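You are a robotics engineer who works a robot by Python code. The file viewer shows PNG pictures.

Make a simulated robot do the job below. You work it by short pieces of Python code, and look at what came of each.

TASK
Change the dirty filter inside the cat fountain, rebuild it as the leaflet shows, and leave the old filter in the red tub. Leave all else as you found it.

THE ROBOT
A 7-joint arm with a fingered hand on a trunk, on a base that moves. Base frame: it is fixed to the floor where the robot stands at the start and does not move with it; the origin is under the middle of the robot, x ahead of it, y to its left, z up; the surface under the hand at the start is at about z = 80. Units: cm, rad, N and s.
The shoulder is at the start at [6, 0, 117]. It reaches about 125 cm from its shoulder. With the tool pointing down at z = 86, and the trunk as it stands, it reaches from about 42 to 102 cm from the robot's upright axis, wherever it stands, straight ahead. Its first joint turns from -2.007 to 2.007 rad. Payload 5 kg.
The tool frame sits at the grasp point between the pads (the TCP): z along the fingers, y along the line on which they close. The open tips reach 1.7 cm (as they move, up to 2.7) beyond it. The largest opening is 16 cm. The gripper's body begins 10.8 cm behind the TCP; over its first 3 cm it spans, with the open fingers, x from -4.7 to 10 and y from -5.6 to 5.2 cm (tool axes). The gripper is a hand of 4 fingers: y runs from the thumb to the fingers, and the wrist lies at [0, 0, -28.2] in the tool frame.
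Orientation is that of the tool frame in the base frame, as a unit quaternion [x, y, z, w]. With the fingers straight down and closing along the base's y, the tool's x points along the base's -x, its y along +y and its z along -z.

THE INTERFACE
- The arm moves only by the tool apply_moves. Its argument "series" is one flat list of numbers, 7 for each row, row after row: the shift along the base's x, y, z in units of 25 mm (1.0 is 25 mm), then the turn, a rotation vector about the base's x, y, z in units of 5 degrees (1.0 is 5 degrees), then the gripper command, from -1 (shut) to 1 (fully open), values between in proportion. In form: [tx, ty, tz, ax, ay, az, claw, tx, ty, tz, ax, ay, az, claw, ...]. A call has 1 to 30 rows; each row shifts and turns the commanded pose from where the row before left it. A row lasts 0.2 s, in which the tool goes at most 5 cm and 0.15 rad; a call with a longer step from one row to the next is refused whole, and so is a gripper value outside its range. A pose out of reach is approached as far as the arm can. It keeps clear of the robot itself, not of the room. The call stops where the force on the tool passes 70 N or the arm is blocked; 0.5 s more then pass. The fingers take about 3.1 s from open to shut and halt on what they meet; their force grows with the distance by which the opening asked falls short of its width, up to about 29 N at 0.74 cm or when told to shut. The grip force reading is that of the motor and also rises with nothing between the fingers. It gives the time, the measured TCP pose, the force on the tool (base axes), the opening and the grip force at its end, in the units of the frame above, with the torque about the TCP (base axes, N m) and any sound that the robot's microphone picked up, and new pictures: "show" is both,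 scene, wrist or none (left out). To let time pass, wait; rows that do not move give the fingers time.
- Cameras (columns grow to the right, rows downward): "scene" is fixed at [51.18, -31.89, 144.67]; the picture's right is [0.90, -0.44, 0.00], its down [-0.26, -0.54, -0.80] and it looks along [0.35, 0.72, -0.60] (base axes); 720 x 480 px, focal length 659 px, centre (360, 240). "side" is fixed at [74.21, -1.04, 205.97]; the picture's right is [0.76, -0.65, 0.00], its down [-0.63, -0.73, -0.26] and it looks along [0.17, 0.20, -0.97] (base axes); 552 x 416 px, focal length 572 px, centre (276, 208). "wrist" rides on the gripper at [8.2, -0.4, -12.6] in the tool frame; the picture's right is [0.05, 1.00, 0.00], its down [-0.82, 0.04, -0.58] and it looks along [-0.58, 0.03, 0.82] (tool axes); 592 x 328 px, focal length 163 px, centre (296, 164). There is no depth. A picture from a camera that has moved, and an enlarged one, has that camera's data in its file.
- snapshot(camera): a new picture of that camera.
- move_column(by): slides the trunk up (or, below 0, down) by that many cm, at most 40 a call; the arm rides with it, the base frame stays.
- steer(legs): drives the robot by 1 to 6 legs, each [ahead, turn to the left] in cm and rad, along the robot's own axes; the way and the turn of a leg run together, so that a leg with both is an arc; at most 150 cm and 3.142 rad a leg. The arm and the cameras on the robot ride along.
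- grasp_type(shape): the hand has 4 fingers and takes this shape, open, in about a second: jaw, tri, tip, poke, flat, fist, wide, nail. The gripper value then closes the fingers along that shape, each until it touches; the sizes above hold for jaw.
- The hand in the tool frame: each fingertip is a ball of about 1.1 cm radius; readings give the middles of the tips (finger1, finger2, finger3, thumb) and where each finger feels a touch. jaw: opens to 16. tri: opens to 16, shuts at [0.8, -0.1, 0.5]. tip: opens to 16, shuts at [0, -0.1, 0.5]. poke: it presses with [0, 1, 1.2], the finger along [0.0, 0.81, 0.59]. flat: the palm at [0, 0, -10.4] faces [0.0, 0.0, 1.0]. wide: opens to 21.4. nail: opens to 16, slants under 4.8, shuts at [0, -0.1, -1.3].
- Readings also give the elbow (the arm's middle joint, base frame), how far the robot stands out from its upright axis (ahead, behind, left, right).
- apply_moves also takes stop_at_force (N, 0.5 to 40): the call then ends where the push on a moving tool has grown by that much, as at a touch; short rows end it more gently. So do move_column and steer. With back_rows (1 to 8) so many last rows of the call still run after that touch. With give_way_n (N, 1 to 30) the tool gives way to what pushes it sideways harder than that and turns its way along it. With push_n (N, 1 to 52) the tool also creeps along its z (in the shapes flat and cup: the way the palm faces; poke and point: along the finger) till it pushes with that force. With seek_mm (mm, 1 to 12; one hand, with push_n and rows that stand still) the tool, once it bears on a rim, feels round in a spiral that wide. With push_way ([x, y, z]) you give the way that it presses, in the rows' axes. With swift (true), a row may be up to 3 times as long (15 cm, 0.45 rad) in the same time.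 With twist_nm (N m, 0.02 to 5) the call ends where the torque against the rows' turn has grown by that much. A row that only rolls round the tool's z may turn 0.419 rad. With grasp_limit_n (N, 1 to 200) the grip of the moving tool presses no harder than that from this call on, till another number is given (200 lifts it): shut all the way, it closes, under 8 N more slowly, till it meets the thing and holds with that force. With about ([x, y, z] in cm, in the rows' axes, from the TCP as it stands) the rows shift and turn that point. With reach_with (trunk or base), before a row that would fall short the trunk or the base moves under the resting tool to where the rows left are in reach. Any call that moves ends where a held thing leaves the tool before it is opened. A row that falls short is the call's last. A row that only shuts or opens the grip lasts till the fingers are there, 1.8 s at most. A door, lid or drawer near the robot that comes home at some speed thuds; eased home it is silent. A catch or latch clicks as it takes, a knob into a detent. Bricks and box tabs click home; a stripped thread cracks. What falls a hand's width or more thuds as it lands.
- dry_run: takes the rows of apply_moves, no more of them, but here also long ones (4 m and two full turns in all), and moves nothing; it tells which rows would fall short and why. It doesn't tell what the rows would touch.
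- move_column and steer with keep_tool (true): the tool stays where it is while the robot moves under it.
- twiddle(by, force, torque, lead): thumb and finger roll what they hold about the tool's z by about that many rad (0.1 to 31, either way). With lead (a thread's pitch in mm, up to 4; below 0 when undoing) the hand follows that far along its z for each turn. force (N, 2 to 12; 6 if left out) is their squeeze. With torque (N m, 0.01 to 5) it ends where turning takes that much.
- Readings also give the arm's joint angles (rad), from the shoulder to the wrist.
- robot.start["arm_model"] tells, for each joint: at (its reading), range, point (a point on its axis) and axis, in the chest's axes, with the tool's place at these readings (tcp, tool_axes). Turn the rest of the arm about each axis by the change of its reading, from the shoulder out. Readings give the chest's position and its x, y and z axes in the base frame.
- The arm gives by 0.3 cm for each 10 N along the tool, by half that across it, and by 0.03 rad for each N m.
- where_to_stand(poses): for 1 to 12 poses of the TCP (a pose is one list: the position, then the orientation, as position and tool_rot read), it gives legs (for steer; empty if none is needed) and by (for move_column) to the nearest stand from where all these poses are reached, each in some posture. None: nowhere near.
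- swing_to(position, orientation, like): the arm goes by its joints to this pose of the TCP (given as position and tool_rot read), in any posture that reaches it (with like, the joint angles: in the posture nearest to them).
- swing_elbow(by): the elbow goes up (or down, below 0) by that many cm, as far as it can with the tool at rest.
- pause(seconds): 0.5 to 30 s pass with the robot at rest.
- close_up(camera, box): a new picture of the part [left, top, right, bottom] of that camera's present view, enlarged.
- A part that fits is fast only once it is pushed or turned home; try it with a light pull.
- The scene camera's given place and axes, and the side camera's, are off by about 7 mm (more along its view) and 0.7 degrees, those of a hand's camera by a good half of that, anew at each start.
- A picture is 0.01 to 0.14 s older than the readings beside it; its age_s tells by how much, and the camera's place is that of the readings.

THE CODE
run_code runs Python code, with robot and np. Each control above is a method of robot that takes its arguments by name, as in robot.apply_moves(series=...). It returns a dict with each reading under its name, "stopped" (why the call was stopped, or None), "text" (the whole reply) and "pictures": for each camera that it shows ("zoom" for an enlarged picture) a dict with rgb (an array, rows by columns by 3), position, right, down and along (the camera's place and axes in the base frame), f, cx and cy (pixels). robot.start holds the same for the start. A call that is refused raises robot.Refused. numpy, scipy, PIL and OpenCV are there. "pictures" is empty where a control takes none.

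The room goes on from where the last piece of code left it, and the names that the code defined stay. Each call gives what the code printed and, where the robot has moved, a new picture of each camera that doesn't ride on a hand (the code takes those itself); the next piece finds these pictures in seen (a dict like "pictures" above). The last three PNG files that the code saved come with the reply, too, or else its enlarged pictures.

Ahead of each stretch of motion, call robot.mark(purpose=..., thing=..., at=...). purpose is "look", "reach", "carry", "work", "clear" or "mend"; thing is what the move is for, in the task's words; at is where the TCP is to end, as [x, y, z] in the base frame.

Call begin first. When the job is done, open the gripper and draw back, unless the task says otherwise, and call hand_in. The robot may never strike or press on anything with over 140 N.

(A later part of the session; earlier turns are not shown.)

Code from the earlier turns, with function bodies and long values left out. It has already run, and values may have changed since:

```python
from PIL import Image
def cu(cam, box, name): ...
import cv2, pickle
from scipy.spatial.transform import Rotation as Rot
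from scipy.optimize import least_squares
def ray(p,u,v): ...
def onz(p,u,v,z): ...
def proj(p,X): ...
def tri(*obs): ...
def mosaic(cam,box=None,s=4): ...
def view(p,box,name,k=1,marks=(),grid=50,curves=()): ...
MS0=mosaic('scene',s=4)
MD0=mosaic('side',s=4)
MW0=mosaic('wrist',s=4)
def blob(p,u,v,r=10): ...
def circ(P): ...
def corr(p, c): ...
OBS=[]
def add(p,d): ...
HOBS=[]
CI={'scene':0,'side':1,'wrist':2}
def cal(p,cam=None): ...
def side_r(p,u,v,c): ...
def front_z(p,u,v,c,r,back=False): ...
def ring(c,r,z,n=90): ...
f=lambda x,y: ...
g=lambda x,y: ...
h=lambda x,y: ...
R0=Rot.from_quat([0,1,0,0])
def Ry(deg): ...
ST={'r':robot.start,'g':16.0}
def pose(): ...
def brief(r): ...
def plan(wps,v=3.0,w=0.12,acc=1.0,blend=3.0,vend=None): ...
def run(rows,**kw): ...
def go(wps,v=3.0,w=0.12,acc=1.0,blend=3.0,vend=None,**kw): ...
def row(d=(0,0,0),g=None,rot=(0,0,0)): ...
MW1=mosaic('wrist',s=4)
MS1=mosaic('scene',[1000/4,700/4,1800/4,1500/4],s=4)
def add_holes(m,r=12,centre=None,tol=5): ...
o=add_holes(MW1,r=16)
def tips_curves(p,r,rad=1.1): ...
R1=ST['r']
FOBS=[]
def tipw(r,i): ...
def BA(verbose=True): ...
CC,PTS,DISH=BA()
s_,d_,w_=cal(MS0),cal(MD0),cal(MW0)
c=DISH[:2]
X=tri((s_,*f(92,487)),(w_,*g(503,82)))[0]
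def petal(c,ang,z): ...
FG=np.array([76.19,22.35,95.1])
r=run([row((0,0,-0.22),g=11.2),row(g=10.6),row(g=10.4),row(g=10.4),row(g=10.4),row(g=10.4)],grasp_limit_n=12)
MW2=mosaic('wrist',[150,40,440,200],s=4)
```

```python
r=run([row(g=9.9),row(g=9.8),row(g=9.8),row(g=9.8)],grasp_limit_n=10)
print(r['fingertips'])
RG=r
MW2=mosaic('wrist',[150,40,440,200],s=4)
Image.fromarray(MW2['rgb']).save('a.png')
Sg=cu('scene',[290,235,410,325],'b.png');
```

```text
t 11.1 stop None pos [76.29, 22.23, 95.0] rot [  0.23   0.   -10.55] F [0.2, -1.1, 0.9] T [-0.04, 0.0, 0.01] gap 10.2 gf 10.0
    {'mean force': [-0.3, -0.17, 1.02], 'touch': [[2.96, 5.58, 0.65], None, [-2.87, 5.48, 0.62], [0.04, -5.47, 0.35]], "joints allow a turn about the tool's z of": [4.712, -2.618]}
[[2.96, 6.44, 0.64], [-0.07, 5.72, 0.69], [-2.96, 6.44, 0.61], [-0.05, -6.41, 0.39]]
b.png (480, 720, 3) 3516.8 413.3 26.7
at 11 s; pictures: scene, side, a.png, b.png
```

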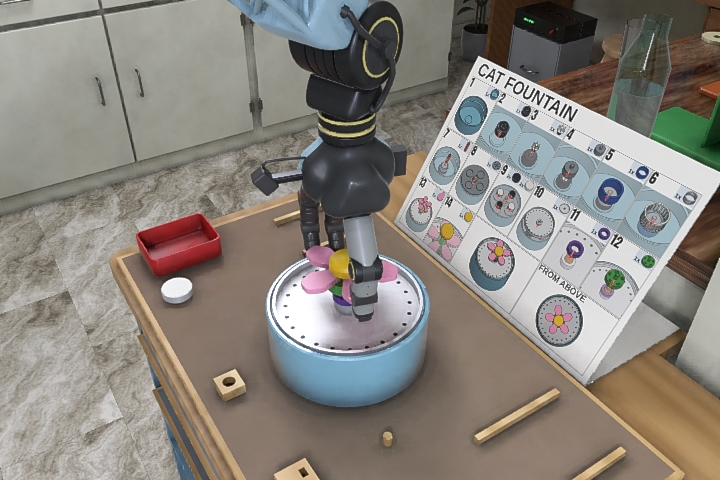

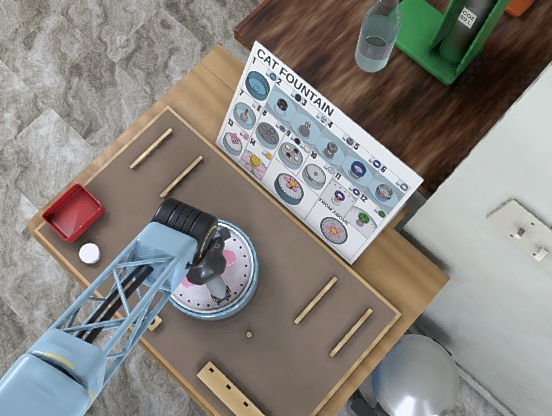

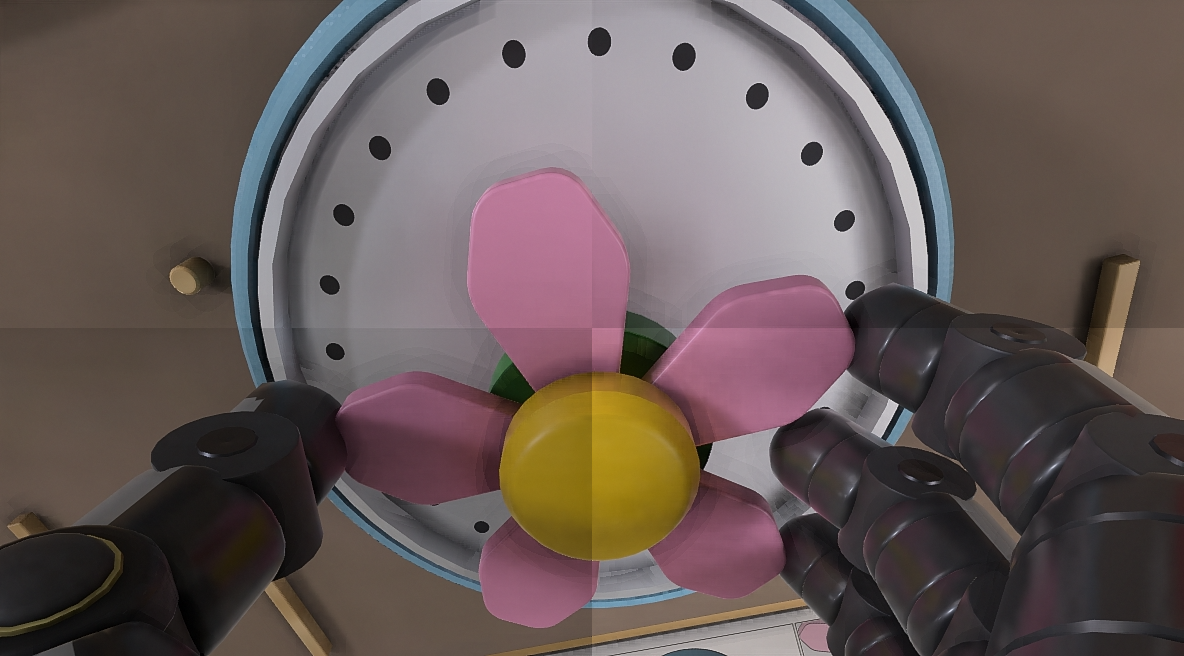

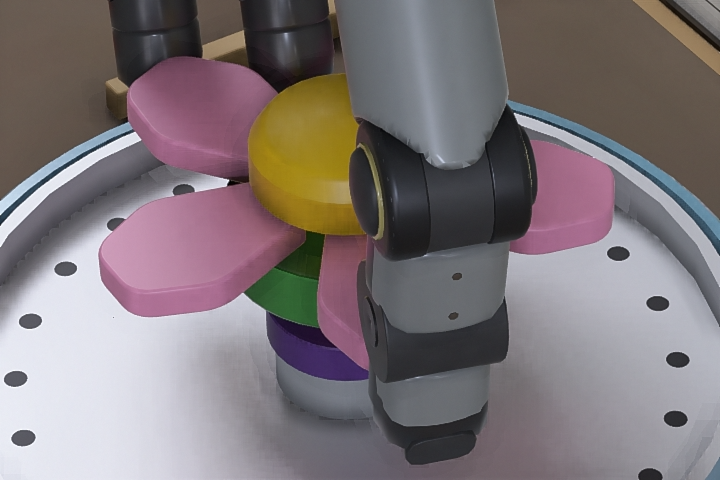

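```python
robot.mark(purpose='work',thing='flower on the cat fountain',at=[76.29,22.23,95.7])
r=run([row((0,0,0.14))]*5+[row()]*2,stop_at_force=10)
print(r['fingertips'])
MW3=mosaic('wrist',[150,40,440,200],s=4)
Image.fromarray(MW3['rgb']).save('a.png')
Sg2=cu('scene',[290,235,410,325],'b.png');
```

```text
t 12.7 stop None pos [76.24, 22.23, 95.6] rot [  0.34   0.   -10.55] F [-0.3, 0.2, -0.8] T [-0.02, 0.02, 0.02] gap 10.2 gf 9.9
    {'mean force': [-0.6, -0.33, -1.0], 'touch': [[2.86, 5.61, 0.72], None, [-3.02, 5.45, 0.63], [-0.08, -5.52, 0.48]], "joints allow a turn about the tool's z of": [4.712, -2.618], 'heard': 'pop, pop'}
[[2.96, 6.44, 0.64], [-0.07, 5.72, 0.69], [-2.96, 6.44, 0.61], [-0.05, -6.41, 0.39]]
b.png (480, 720, 3) 3516.8 413.3 26.7
at 13 s; pictures: scene, side, a.png, b.png
```

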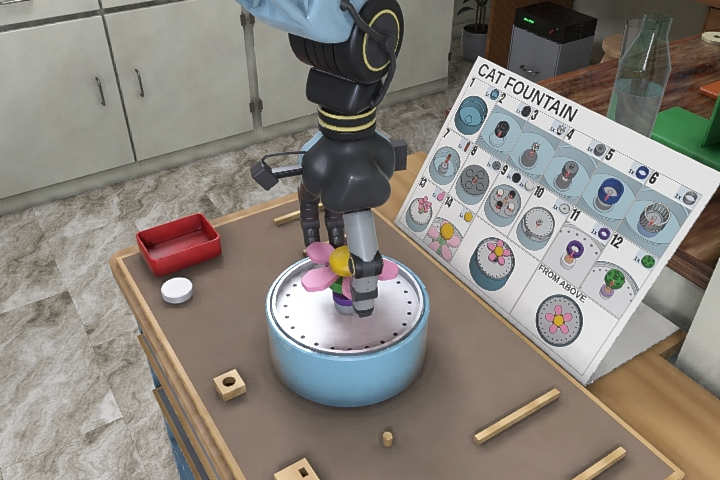

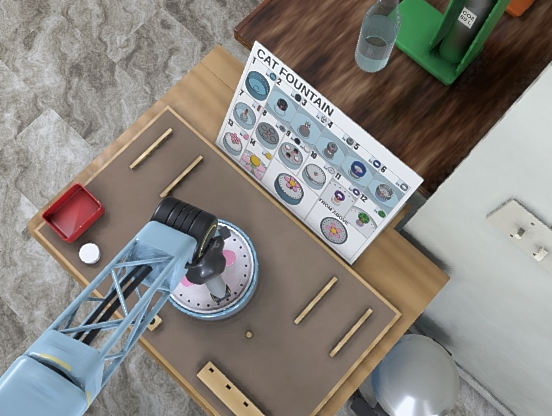

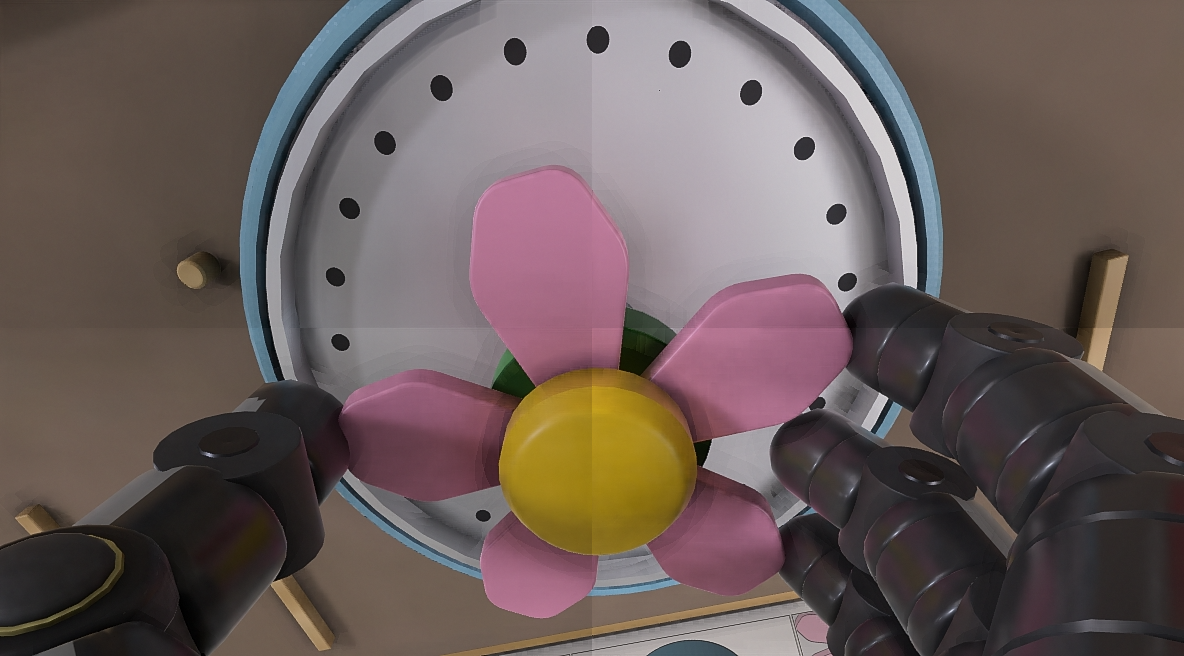

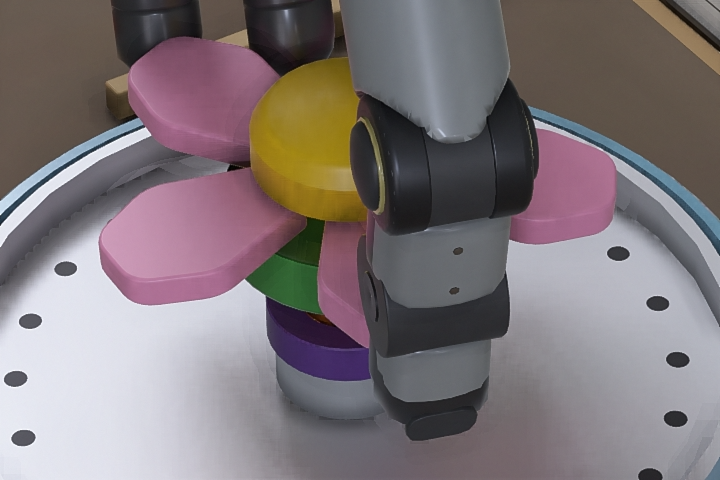

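```python
def blend(a,b,name,k=1,sh=(0,0)):
    ga=cv2.cvtColor(a,cv2.COLOR_RGB2GRAY).astype(np.float32);gb=cv2.cvtColor(b,cv2.COLOR_RGB2GRAY).astype(np.float32)
    gb=cv2.warpAffine(gb,np.float32([[1,0,sh[0]],[0,1,sh[1]]]),gb.shape[::-1])
    im=np.dstack([ga,gb,gb]).clip(0,255).astype(np.uint8)
    Image.fromarray(cv2.resize(im,None,fx=k,fy=k,interpolation=cv2.INTER_CUBIC)).save(name)
blend(Sg['rgb'],Sg2['rgb'],'a.png',1.7,(-1,14))
blend(MW2['rgb'][120:650,280:920],MW3['rgb'][120:650,280:920],'b.png',1.8)
cu('scene',[318,278,378,318],'c.png');
```

```text
c.png (480, 720, 3) 7912.7 504.0 -456.0
at 13 s; pictures: a.png, b.png, c.png
```

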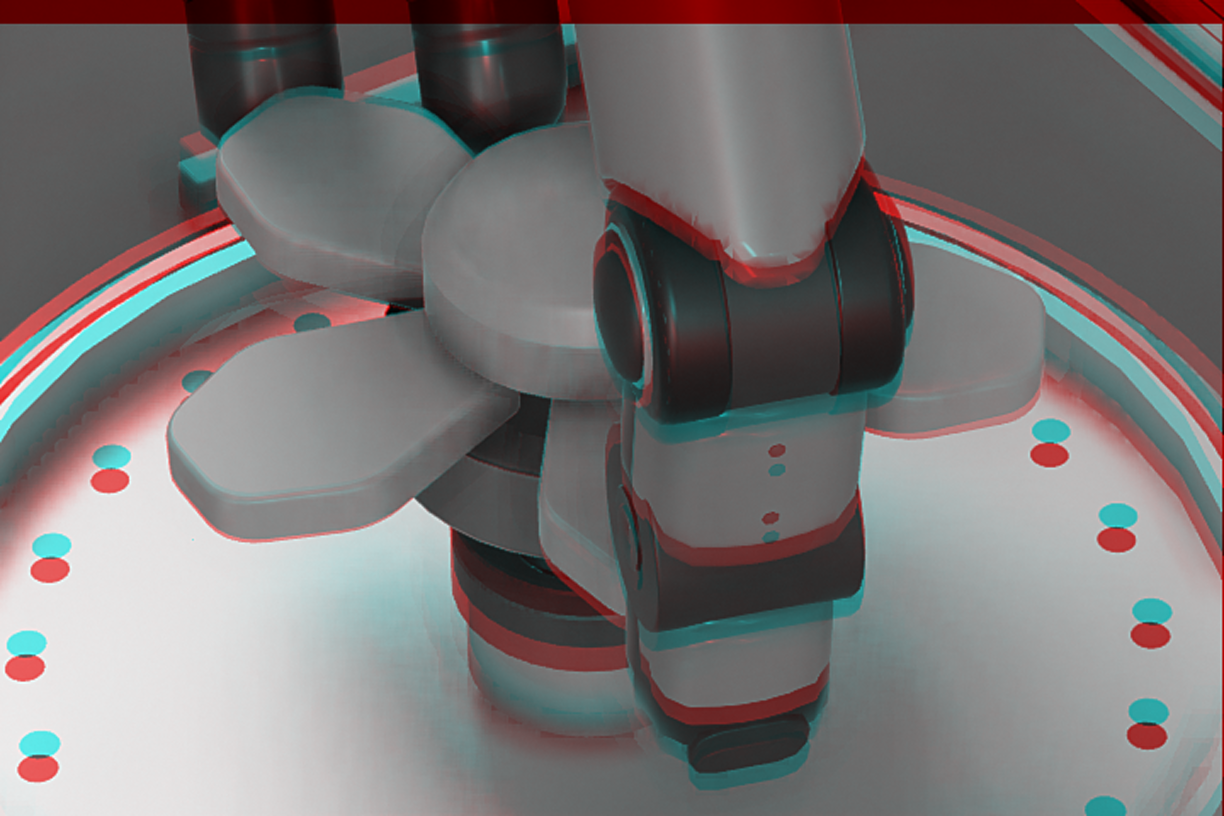

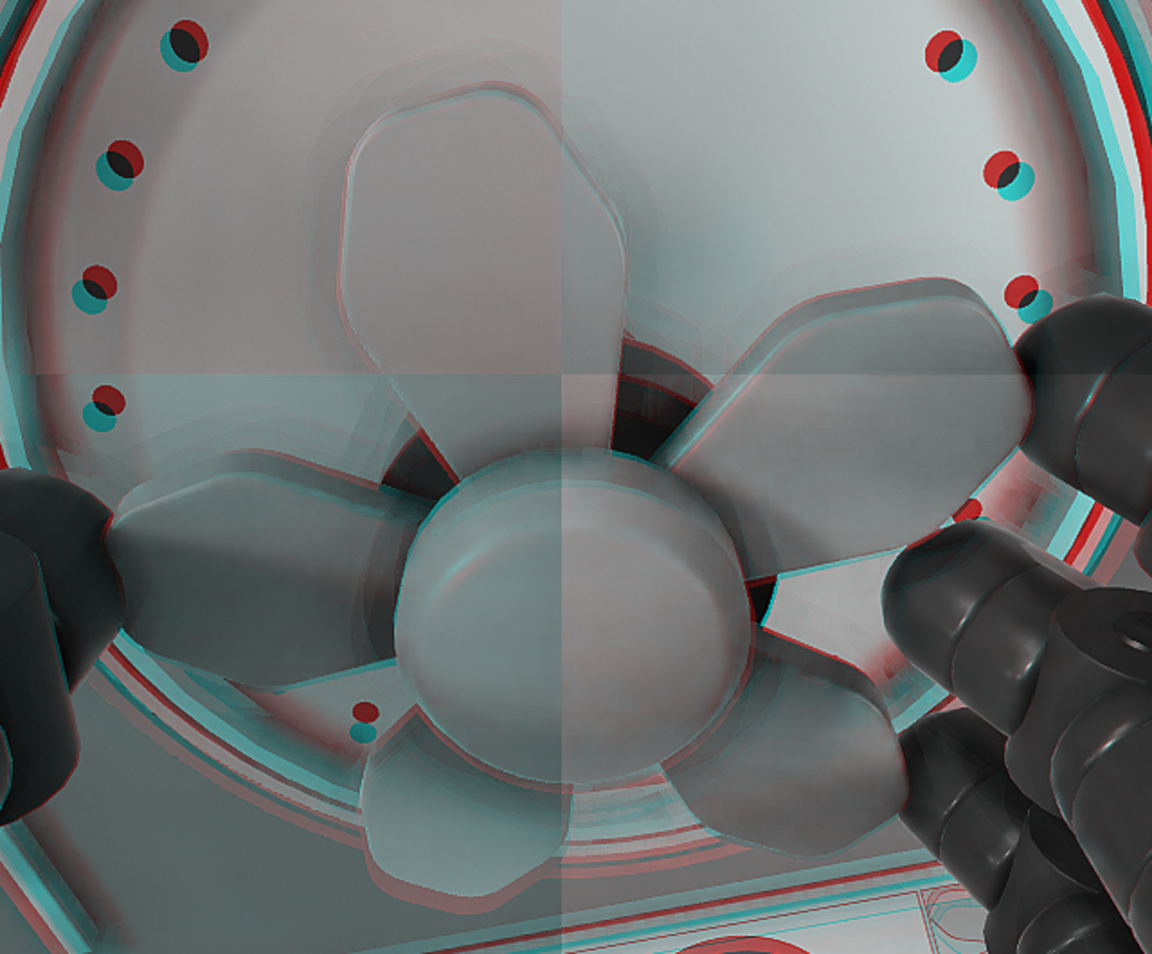

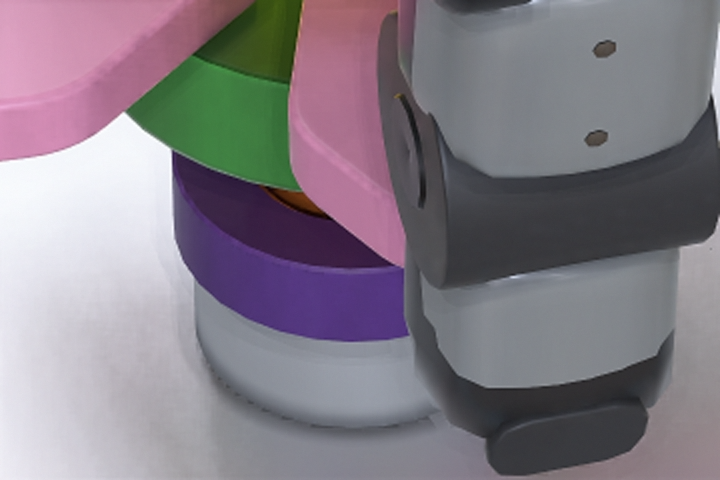

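```python
robot.mark(purpose='carry',thing='flower on the cat fountain',at=[76.24,22.23,98.8])
r=run([row((0,0,d)) for d in (0.2,0.3,0.4,0.5,0.5,0.5,0.5,0.3)],stop_at_force=8)
print(r['fingertips'])
MW4=mosaic('wrist',[150,40,440,200],s=4)
Image.fromarray(MW4['rgb']).save('a.png')
Sg3=cu('scene',[290,235,410,325],'b.png');
blend(MW3['rgb'][120:650,280:920],MW4['rgb'][120:650,280:920],'c.png',1.5)
```

```text
t 14.8 stop None pos [76.08, 22.23, 98.76] rot [  0.34   0.   -10.44] F [0.2, -0.5, -1.8] T [-0.02, 0.03, -0.01] gap 10.19 gf 10.3
    {'touch': [[2.87, 5.63, 0.67], None, [-3.02, 5.53, 0.7], [0.07, -5.53, 0.45]], "joints allow a turn about the tool's z of": [4.712, -2.618]}
[[2.96, 6.44, 0.64], [-0.07, 5.72, 0.69], [-2.96, 6.44, 0.61], [-0.05, -6.41, 0.39]]
b.png (480, 720, 3) 3516.8 413.3 26.7
at 15 s; pictures: scene, side, a.png, b.png, c.png
```

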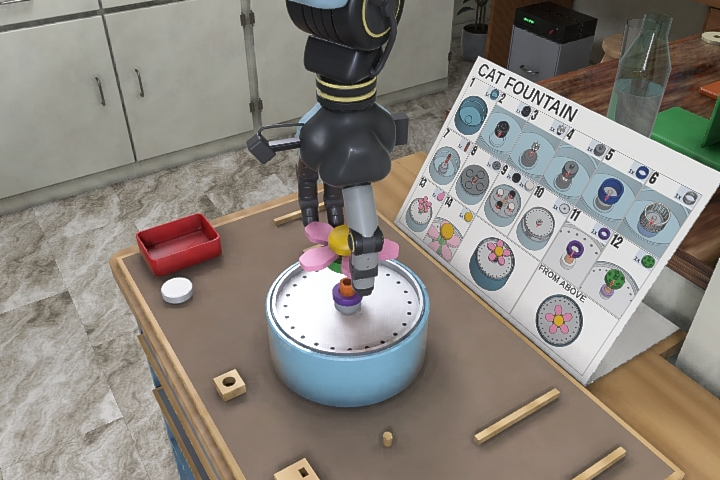

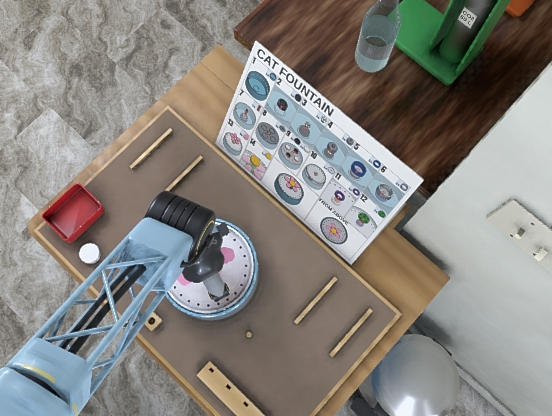

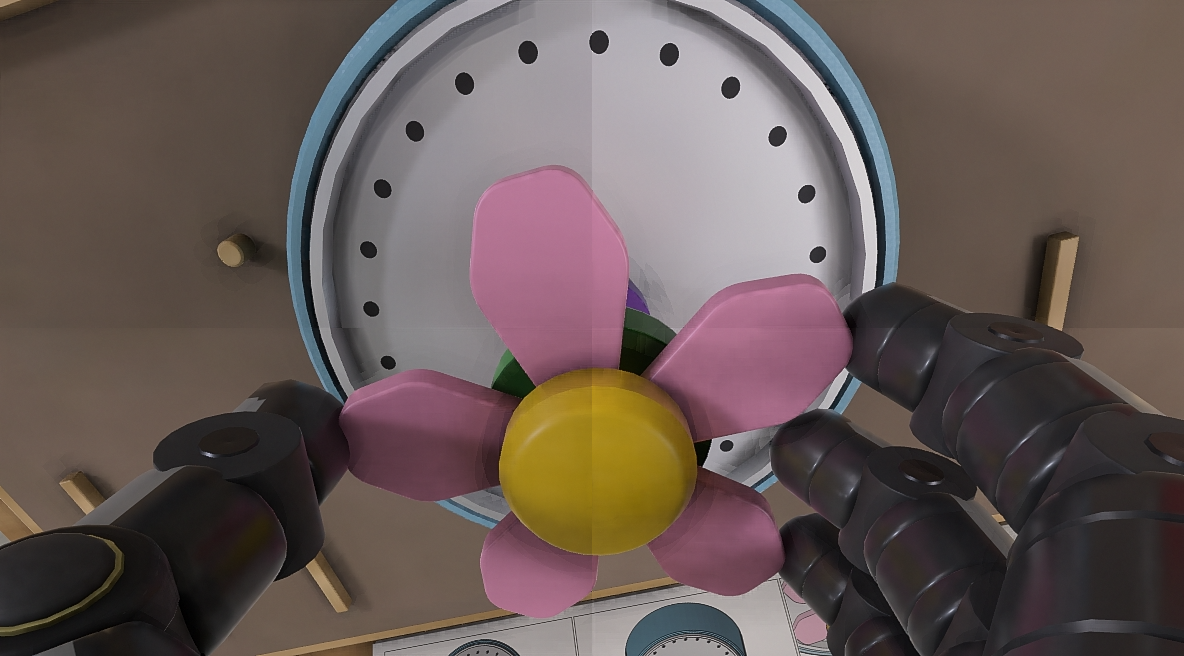

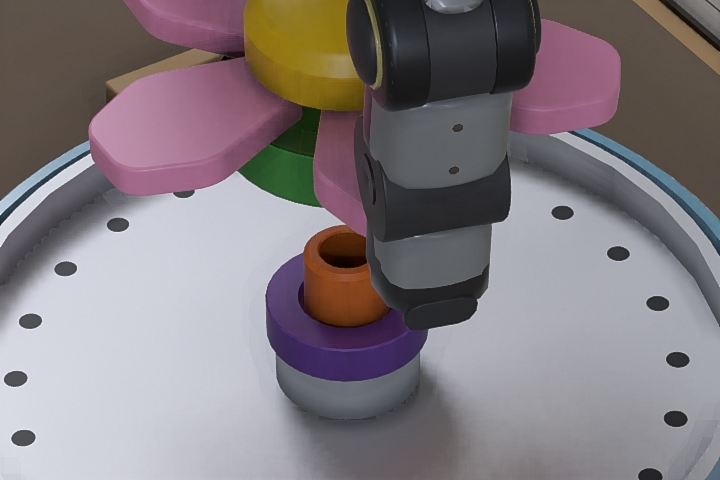

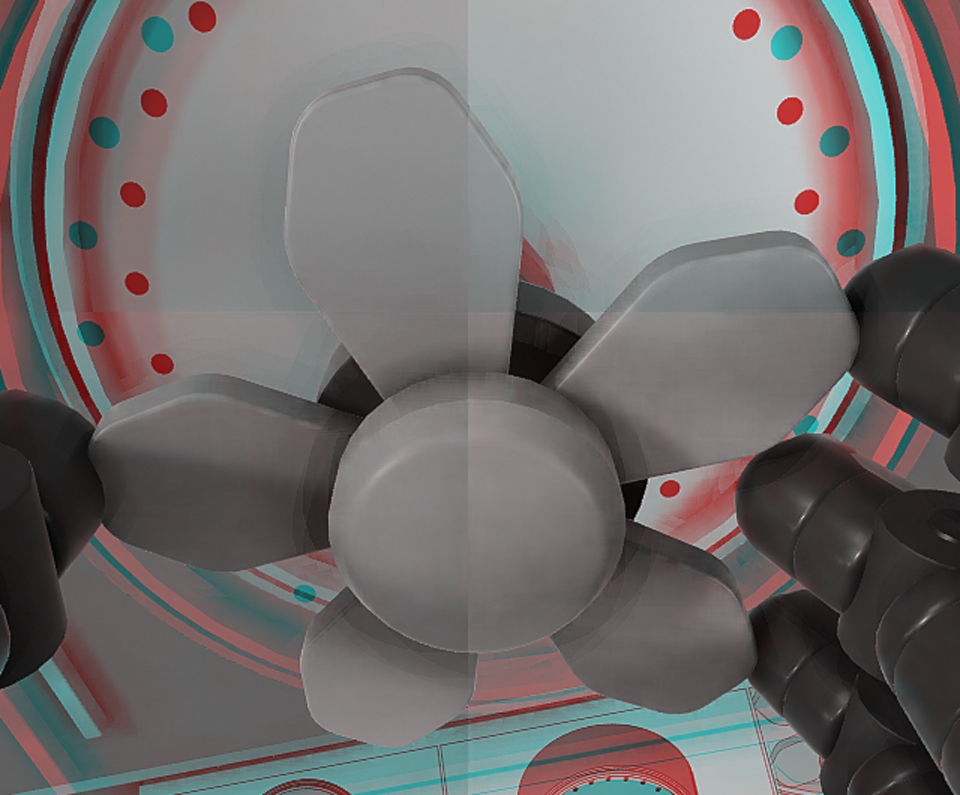

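```python
s_=cal(MS0)
print('mat z',side_r(s_,896,1608,PTS['bD']),side_r(s_,984,1567,PTS['bC']),front_z(s_,1550,1786,PTS['peg'],0.5),side_r(s_,1914,1780,PTS['r3n']+[0.05,-0.4,0]))
p3=cal(Sg3,'scene')
r_,z_=side_r(p3,304,262,c);print('tube',r_,z_,'top',front_z(p3,346,281,c,r_-0.1),front_z(p3,346,226,c,r_-.1,True),'hole',side_r(p3,318,251,c))
print('collar',side_r(p3,266,300,c),side_r(p3,428,335,c),front_z(p3,347,349,c,1.86),front_z(p3,347,381,c,1.86),'inner',side_r(p3,298,298,c))
print('boss',side_r(p3,276,365,c),side_r(p3,420,370,c),front_z(p3,348,418,c,1.68))
FP=np.array([74.0,-4.8,86.3])
robot.mark(purpose='carry',thing='flower on the cat fountain',at=[74.0,-4.8,84.2])
r=go([([76.0,20.5,99.3],-10.5),([74.2,-3.0,98.5],-10.5),([74.0,-4.8,90],-10.5),(FP,-10.5)],v=3.0,acc=0.7,blend=7,vend=0.5)
r=run([row((0,0,-0.25))]*12,stop_at_force=2.0)
print(r['fingertips'])
MW5=mosaic('wrist',[150,40,440,200],s=4)
Image.fromarray(MW5['rgb']).save('a.png')
blend(MW4['rgb'][120:650,280:920],MW5['rgb'][120:650,280:920],'c.png',1.5)
```

```text
mat z (0.03, 81.11) (0.05, 81.08) 80.97 (0.05, 81.08)
tube 0.98 92.23 top 92.4 92.54 hole (0.66, 92.55)
collar (1.88, 91.13) (1.87, 89.99) 91.21 90.23 inner (1.14, 91.15)
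boss (1.68, 89.09) (1.69, 88.89) 88.91
t 19.0 stop None pos [73.91, -4.78, 86.32] rot [ -0.23   0.11 -10.55] F [0.0, 1.0, -0.6] T [-0.02, -0.01, -0.03] gap 10.19 gf 9.9
    {'touch': [[2.92, 5.59, 0.78], None, [-3.02, 5.44, 0.68], [0.07, -5.46, 0.56]], "joints allow a turn about the tool's z of": [5.236, -2.269]}
t 21.6 stop stopped in row 11: the force on the tool changed by as much as was asked; the commanded pose now lies on the row's line, as far along as the tool got pos [73.99, -4.71, 84.26] rot [ -0.23   0.23 -10.55] F [-0.3, -0.1, 0.8] T [-0.02, 0.02, 0.0] gap 10.19 gf 9.7
    {'touch': [[2.96, 5.62, 0.69], None, [-2.9, 5.54, 0.66], [0.03, -5.49, 0.45]], "joints allow a turn about the tool's z of": [5.236, -2.269], 'stopped in row 11': "the force on the tool changed by as much as was asked; the commanded pose now lies on the row's line, as far along as the tool got"}
[[2.96, 6.44, 0.64], [-0.07, 5.72, 0.69], [-2.96, 6.44, 0.61], [-0.05, -6.41, 0.39]]
at 22 s; pictures: scene, side, a.png, c.png
```

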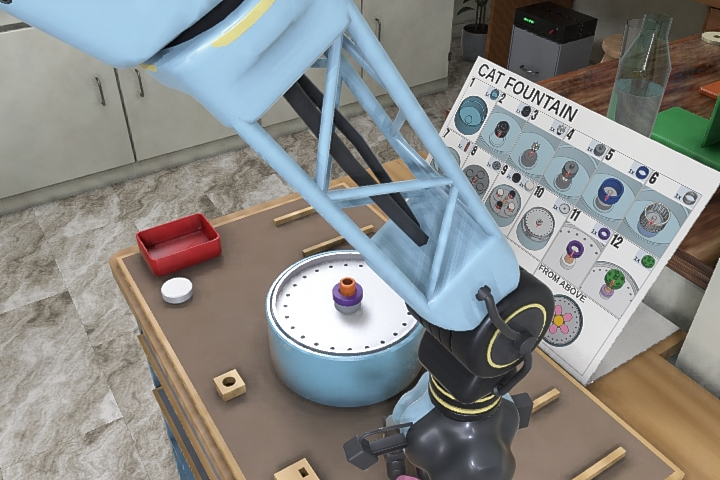

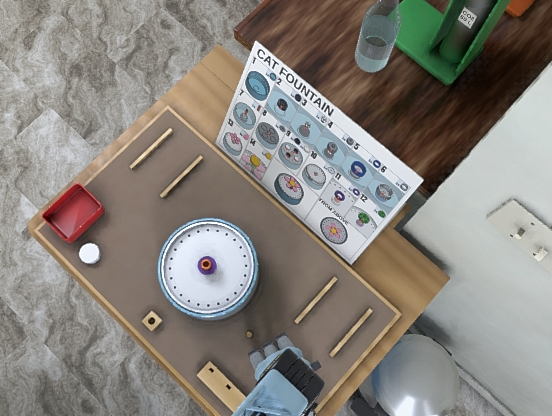

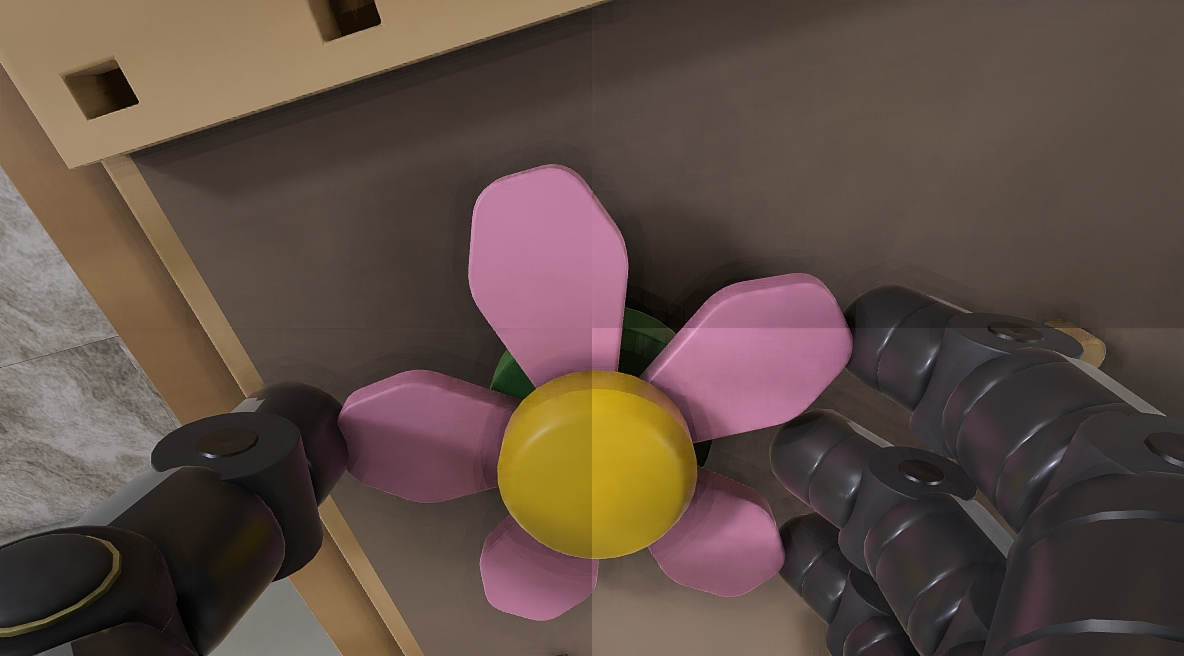

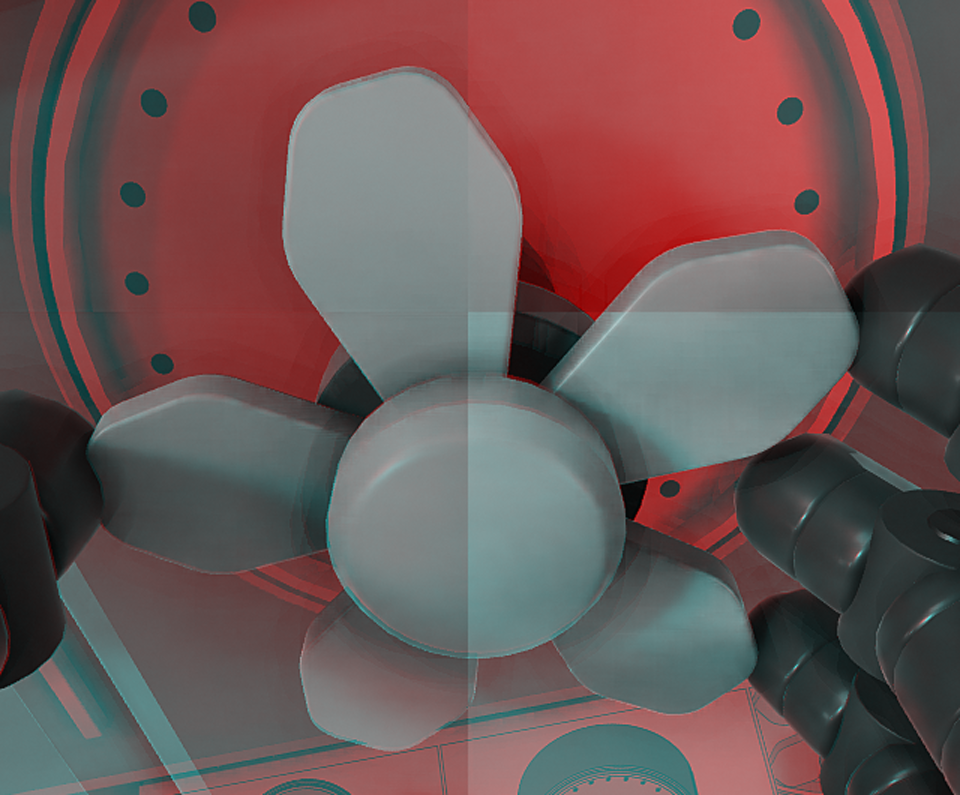

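```python
RF=ST['r'];FPOS=np.array(RF['position'])
MD1=mosaic('side',[140,200,276,330],s=4)
robot.mark(purpose='clear',thing='flower on the cat fountain',at=[74.3,-2,95])
r=run([row(g=10.6),row(g=11.4),row(g=12.2),row(g=12.8)])
r=go([(FPOS+[0,0,6],-10.5,13.2),([74.5,1.0,96],-10.5,14.5)],v=3.0,blend=4)
MW6=mosaic('wrist',s=2)
Image.fromarray(MW6['rgb']).save('a.png')
robot.mark(purpose='reach',thing='purple ring',at=[76.26,22.72,97])
r=brief(robot.grasp_type(shape='tri'));ST['g']=16
print(r['fingertips'])
Image.fromarray(MD1['rgb']).save('b.png')
Image.fromarray(mosaic('wrist',s=2)['rgb']).save('c.png')
```

```text
t 24.1 stop None pos [73.99, -4.71, 84.25] rot [ -0.23   0.11 -10.55] F [-0.5, 1.0, 0.5] T [0.0, -0.01, 0.0] gap 12.61 gf 0.0
    {'mean force': [-0.07, 0.09, 0.01], "joints allow a turn about the tool's z of": [5.236, -2.269]}
t 26.1 stop None pos [74.59, 0.69, 95.93] rot [ -0.11  -0.23 -10.44] F [0.2, -0.4, -0.1] T [0.01, 0.03, 0.03] gap 14.32 gf 0.1
    {"joints allow a turn about the tool's z of": [5.236, -2.443]}
t 27.0 stop None pos [74.58, 0.69, 95.95] rot [  0.    -0.23 -10.44] F [-0.6, 0.3, 0.3] T [-0.01, 0.0, 0.03] gap 15.99 gf 0.1
[[3.05, 9.09, 0.61], [-0.02, 9.07, 0.58], [-3.03, 12.07, -1.17], [0.05, -9.32, 0.33]]
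at 27 s; pictures: scene, side, a.png, b.png, c.png
```

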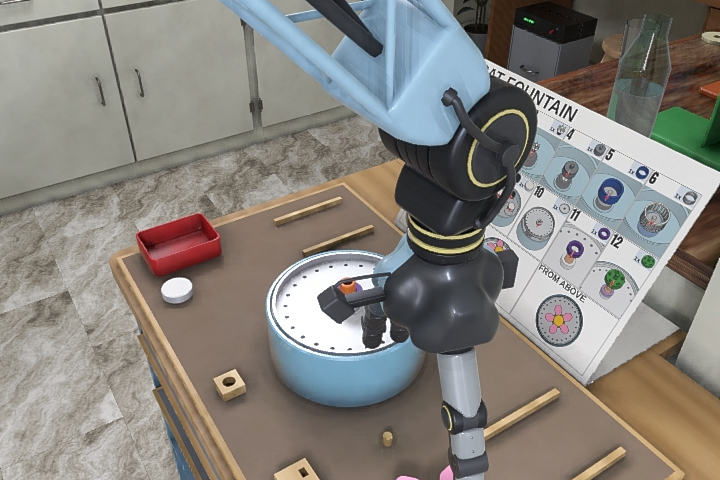

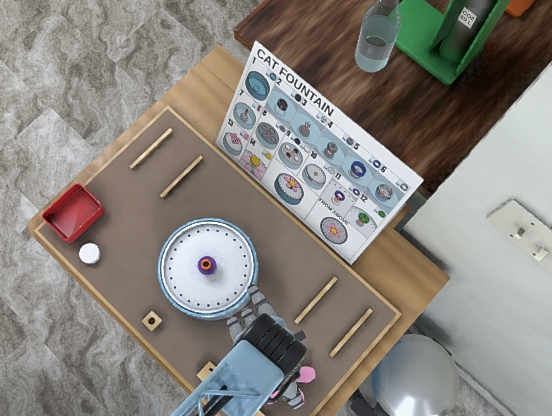

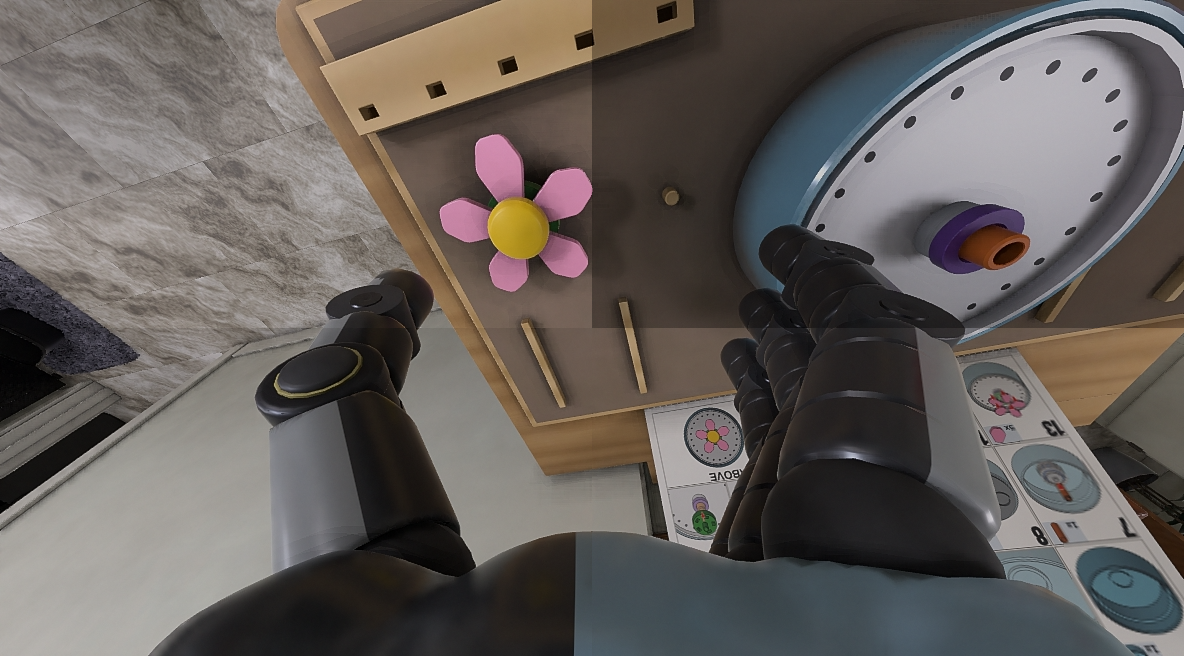

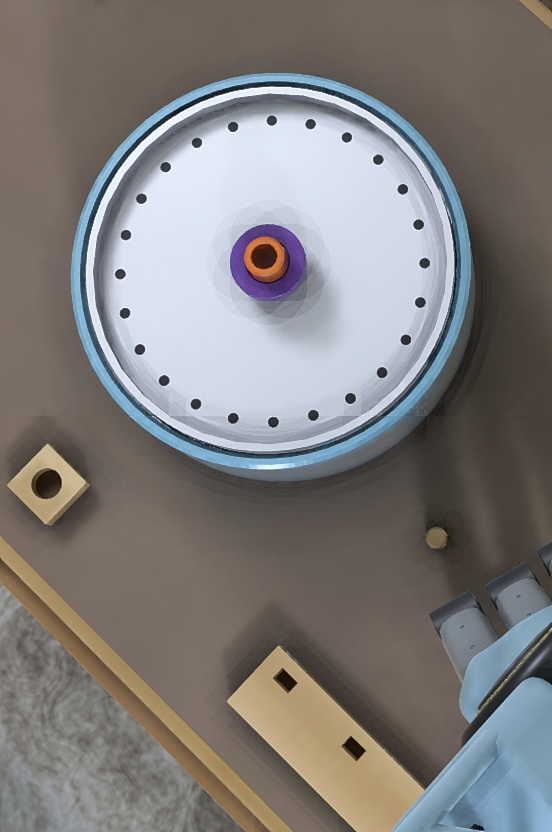

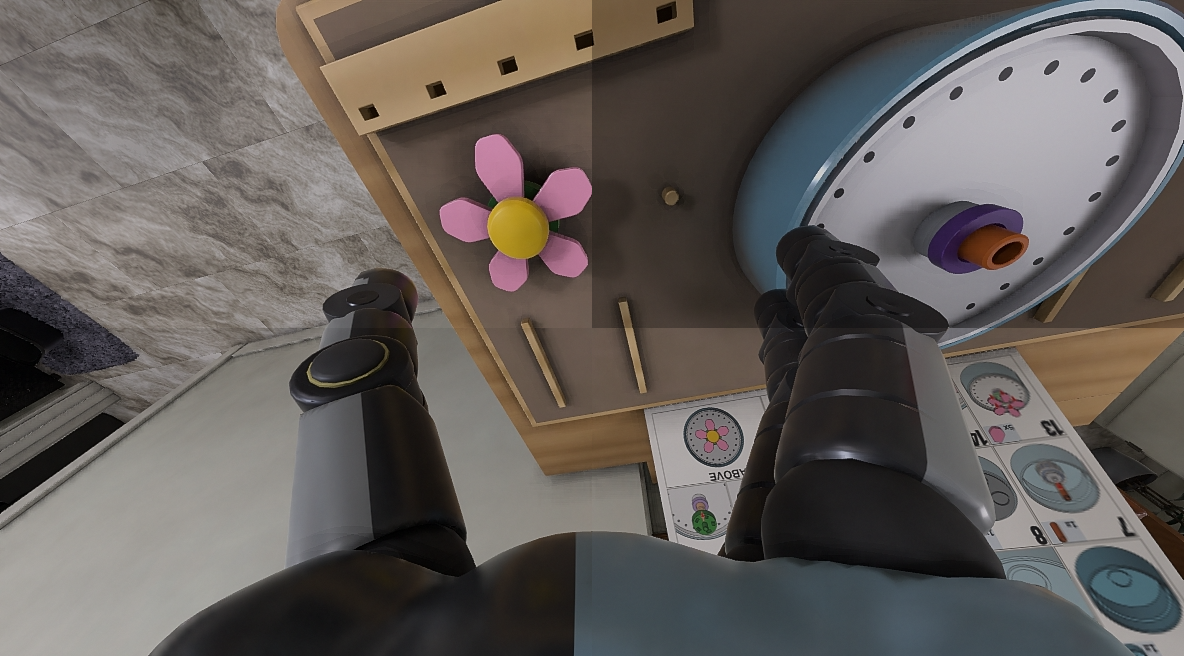

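```python
def tcp_for(cxy,yaw,off,z):
    o=Ry(yaw).apply([off[0],off[1],0]);return np.array([cxy[0]-o[0],cxy[1]-o[1],z])
_brief=brief
def brief(r):
    ST['r']=r
    e=(Rot.from_quat(r['tool_rot'])*R0.inv()).as_rotvec()
    print('t',r['t'],'stop',(r['stopped'] or '')[:70],'pos',r['position'],'rot',np.degrees(e).round(2),'F',r['wrist_force'],'T',r['torque'],'gap',r['finger_gap'],'gf',r['grasp_force'])
    extra={k:v for k,v in r.items() if k not in robot.start and k!='pictures' and not k.startswith('joints allow') and not k.startswith('stopped in')}
    if extra: print('   ',extra)
    return r
T=tcp_for(c,-10.5,(0.8,-0.12),95.0)
robot.mark(purpose='reach',thing='purple ring',at=[T[0],T[1],91.3])
r=go([([76.8,19,96.3],-10.5,7.5),(T,-10.5,6.0)],v=3.0,blend=4)
print(r['fingertips'])
MW7=mosaic('wrist',[150,40,440,200],s=4)
view(MW7,[0,0,1184,656],'a.png',curves=tips_curves(cal(MW7),r)+[proj(cal(MW7),ring(c,1.87,91.2)),proj(cal(MW7),ring(c,7.77,88.9))])
cu('scene',[290,235,410,325],'b.png');
```

```text
t 30.1 stop  pos [77.12, 23.01, 95.13] rot [ -0.11  -0.23 -10.44] F [-0.2, 0.3, 0.0] T [-0.03, 0.01, -0.01] gap 6.14 gf 0.0
[[3.05, 4.12, 0.57], [0.03, 4.08, 0.57], [-3.01, 12.27, -1.35], [0.03, -4.41, 0.32]]
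b.png (480, 720, 3) 3516.8 413.3 26.7
at 30 s; pictures: scene, side, a.png, b.png
```

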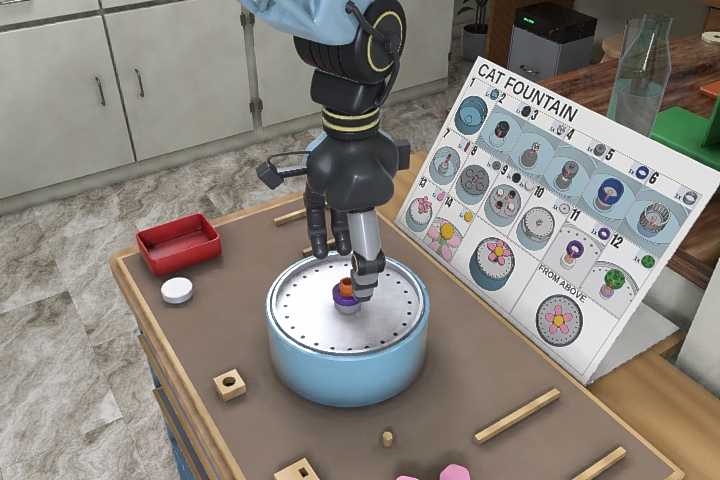

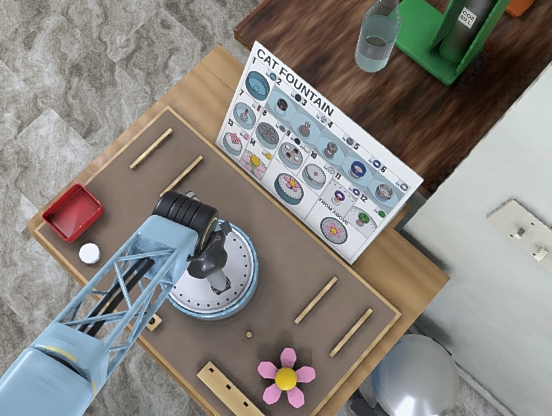

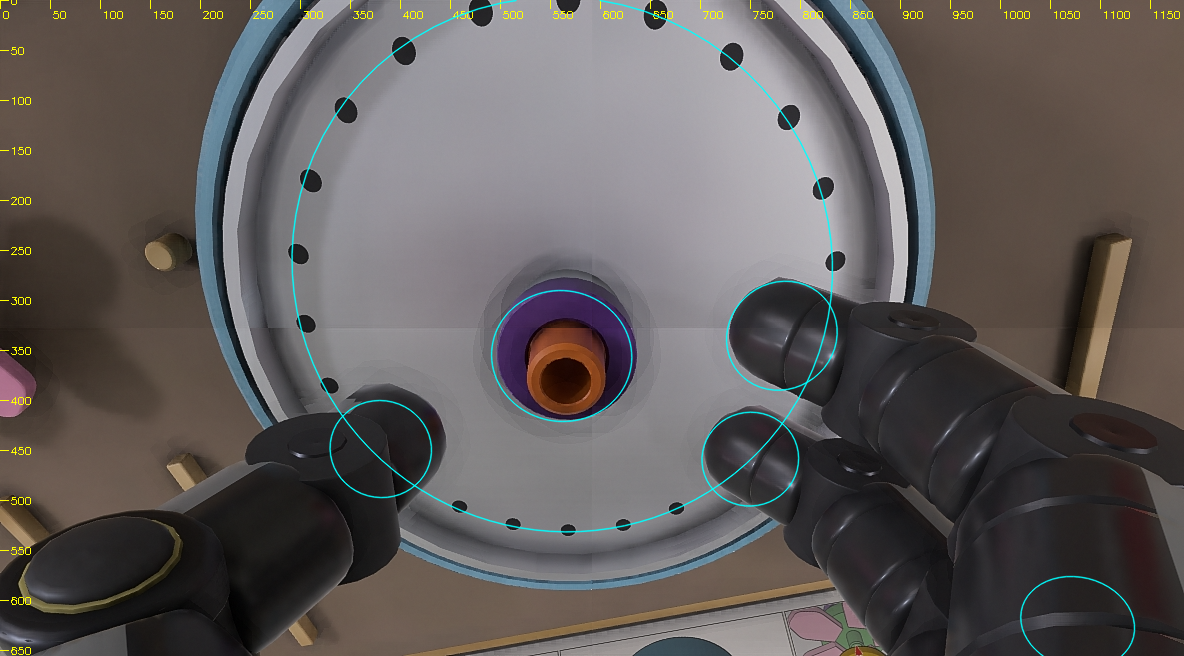

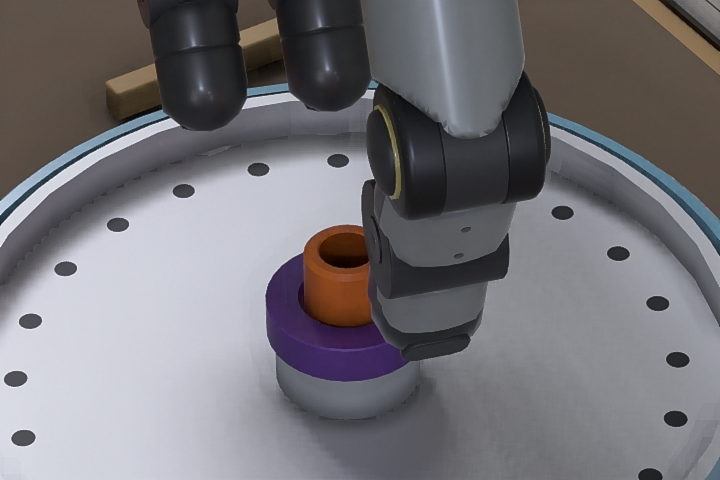

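```python
def find_holes(m,Dd=None,r=18,shift=(0,0,0)):
    Dd=DISH if Dd is None else Dd
    q=cal(m);out=[];H,Wd=m['rgb'].shape[:2]
    for k in range(24):
        a=Dd[4]+np.radians(15*k);X=np.array([Dd[0]+Dd[3]*np.cos(a),Dd[1]+Dd[3]*np.sin(a),Dd[2]]);u,v=proj(q,X+shift)
        if not(r+14<u<Wd-r-14 and r+14<v<H-r-14): continue
        try: uu,vv=blob(m,u,v,r)
        except Exception: continue
        if np.hypot(uu-u,vv-v)<r: out.append((a,uu,vv))
    return np.array(out)
def fit_dish(m,Dd=None,full=False,r=18):
    # pose of the dish's hole ring as this (calibrated) picture sees it
    Dd=DISH if Dd is None else Dd
    o=find_holes(m,Dd,r);q=cal(m)
    def rs(x,o):
        L=np.c_[Dd[3]*np.cos(o[:,0]),Dd[3]*np.sin(o[:,0]),np.zeros(len(o))]
        X=Rot.from_rotvec(x[3:6] if full else [0,0,x[5]]).apply(L)+Dd[:3]+x[:3]
        return np.r_[(proj(q,X)-o[:,1:]).ravel(),x[3:5]*1e-2]
    s=least_squares(rs,np.zeros(6),args=(o,),loss='cauchy',f_scale=1.5)
    e=np.hypot(*s.fun[:-2].reshape(-1,2).T);o=o[e<2.5]
    s=least_squares(rs,s.x,args=(o,))
    print('holes',len(o),'rms',np.sqrt((s.fun**2).mean()).round(2),'centre',(Dd[:3]+s.x[:3]).round(2),'d',s.x[:3].round(2),'rot deg',np.degrees(s.x[3:]).round(2))
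    return s.x
for m in (MW2,MW3,MW4,MW7): e=fit_dish(m);fit_dish(m,full=True)
```

```text
holes 13 rms 0.09 centre [76.35 22.66 88.87] d [ 0.08 -0.07 -0.02] rot deg [0.   0.   0.03]
holes 13 rms 0.06 centre [76.35 22.66 88.87] d [ 0.08 -0.07 -0.03] rot deg [-0.1   0.01  0.02]
holes 15 rms 0.47 centre [76.36 22.77 88.8 ] d [ 0.1   0.05 -0.1 ] rot deg [ 0.    0.   -0.03]
holes 15 rms 0.46 centre [76.36 22.77 88.8 ] d [ 0.1   0.05 -0.1 ] rot deg [ 0.12 -0.02 -0.02]
holes 15 rms 0.37 centre [76.3  22.78 88.77] d [ 0.03  0.06 -0.12] rot deg [ 0.    0.   -0.04]
holes 15 rms 0.33 centre [76.3  22.78 88.77] d [ 0.03  0.06 -0.13] rot deg [-0.17 -0.25 -0.06]
holes 15 rms 0.08 centre [76.3  22.85 88.78] d [ 0.04  0.13 -0.11] rot deg [ 0.    0.   -0.05]
holes 16 rms 0.43 centre [76.3  22.86 88.77] d [ 0.04  0.14 -0.12] rot deg [-0.29  0.05 -0.06]
at 30 s; pictures: none, as the robot has not moved
```

```python
e=fit_dish(MW7);ca=DISH[:3]+e[:3]
T=tcp_for(ca,-10.5,(0.8,-0.05),ca[2]+2.36)
r=go([(T,-10.5,5.0)],v=1.5,acc=0.7)
r=run([row(g=4.0),row(g=3.0),row(g=2.0),row(g=1.0),row(g=1.0),row(g=1.0)],grasp_limit_n=12)
print(r['fingertips'])
RC=r
MW8=mosaic('wrist',[150,40,440,200],s=4);fit_dish(MW8)
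view(MW8,[0,0,1184,656],'a.png',grid=0)
Sc=cu('scene',[290,235,410,325],'b.png');
```

```text
holes 15 rms 0.08 centre [76.3  22.85 88.78] d [ 0.04  0.13 -0.11] rot deg [ 0.    0.   -0.05]
t 31.6 stop  pos [77.08, 22.58, 91.13] rot [  0.23   0.23 -10.44] F [-0.2, 0.1, 0.0] T [-0.01, -0.03, 0.0] gap 4.82 gf 0.0
t 34.5 stop  pos [77.15, 22.53, 91.2] rot [  0.23   0.23 -10.44] F [0.3, -2.6, -0.3] T [0.0, 0.0, 0.01] gap 3.12 gf 12.5
    {'mean force': [0.09, -0.89, -0.04], 'touch': [[2.18, 1.45, 0.42], [0.38, 1.91, 0.6], None, [0.28, -1.73, 0.37]]}
[[3.0, 1.86, 0.35], [-0.01, 2.59, 0.58], [-3.0, 10.12, 0.1], [0.02, -2.65, 0.25]]
holes 15 rms 0.13 centre [76.4  22.75 88.71] d [ 0.14  0.03 -0.19] rot deg [ 0.    0.   -0.07]
b.png (480, 720, 3) 3516.8 413.3 26.7
at 34 s; pictures: scene, side, a.png, b.png
```

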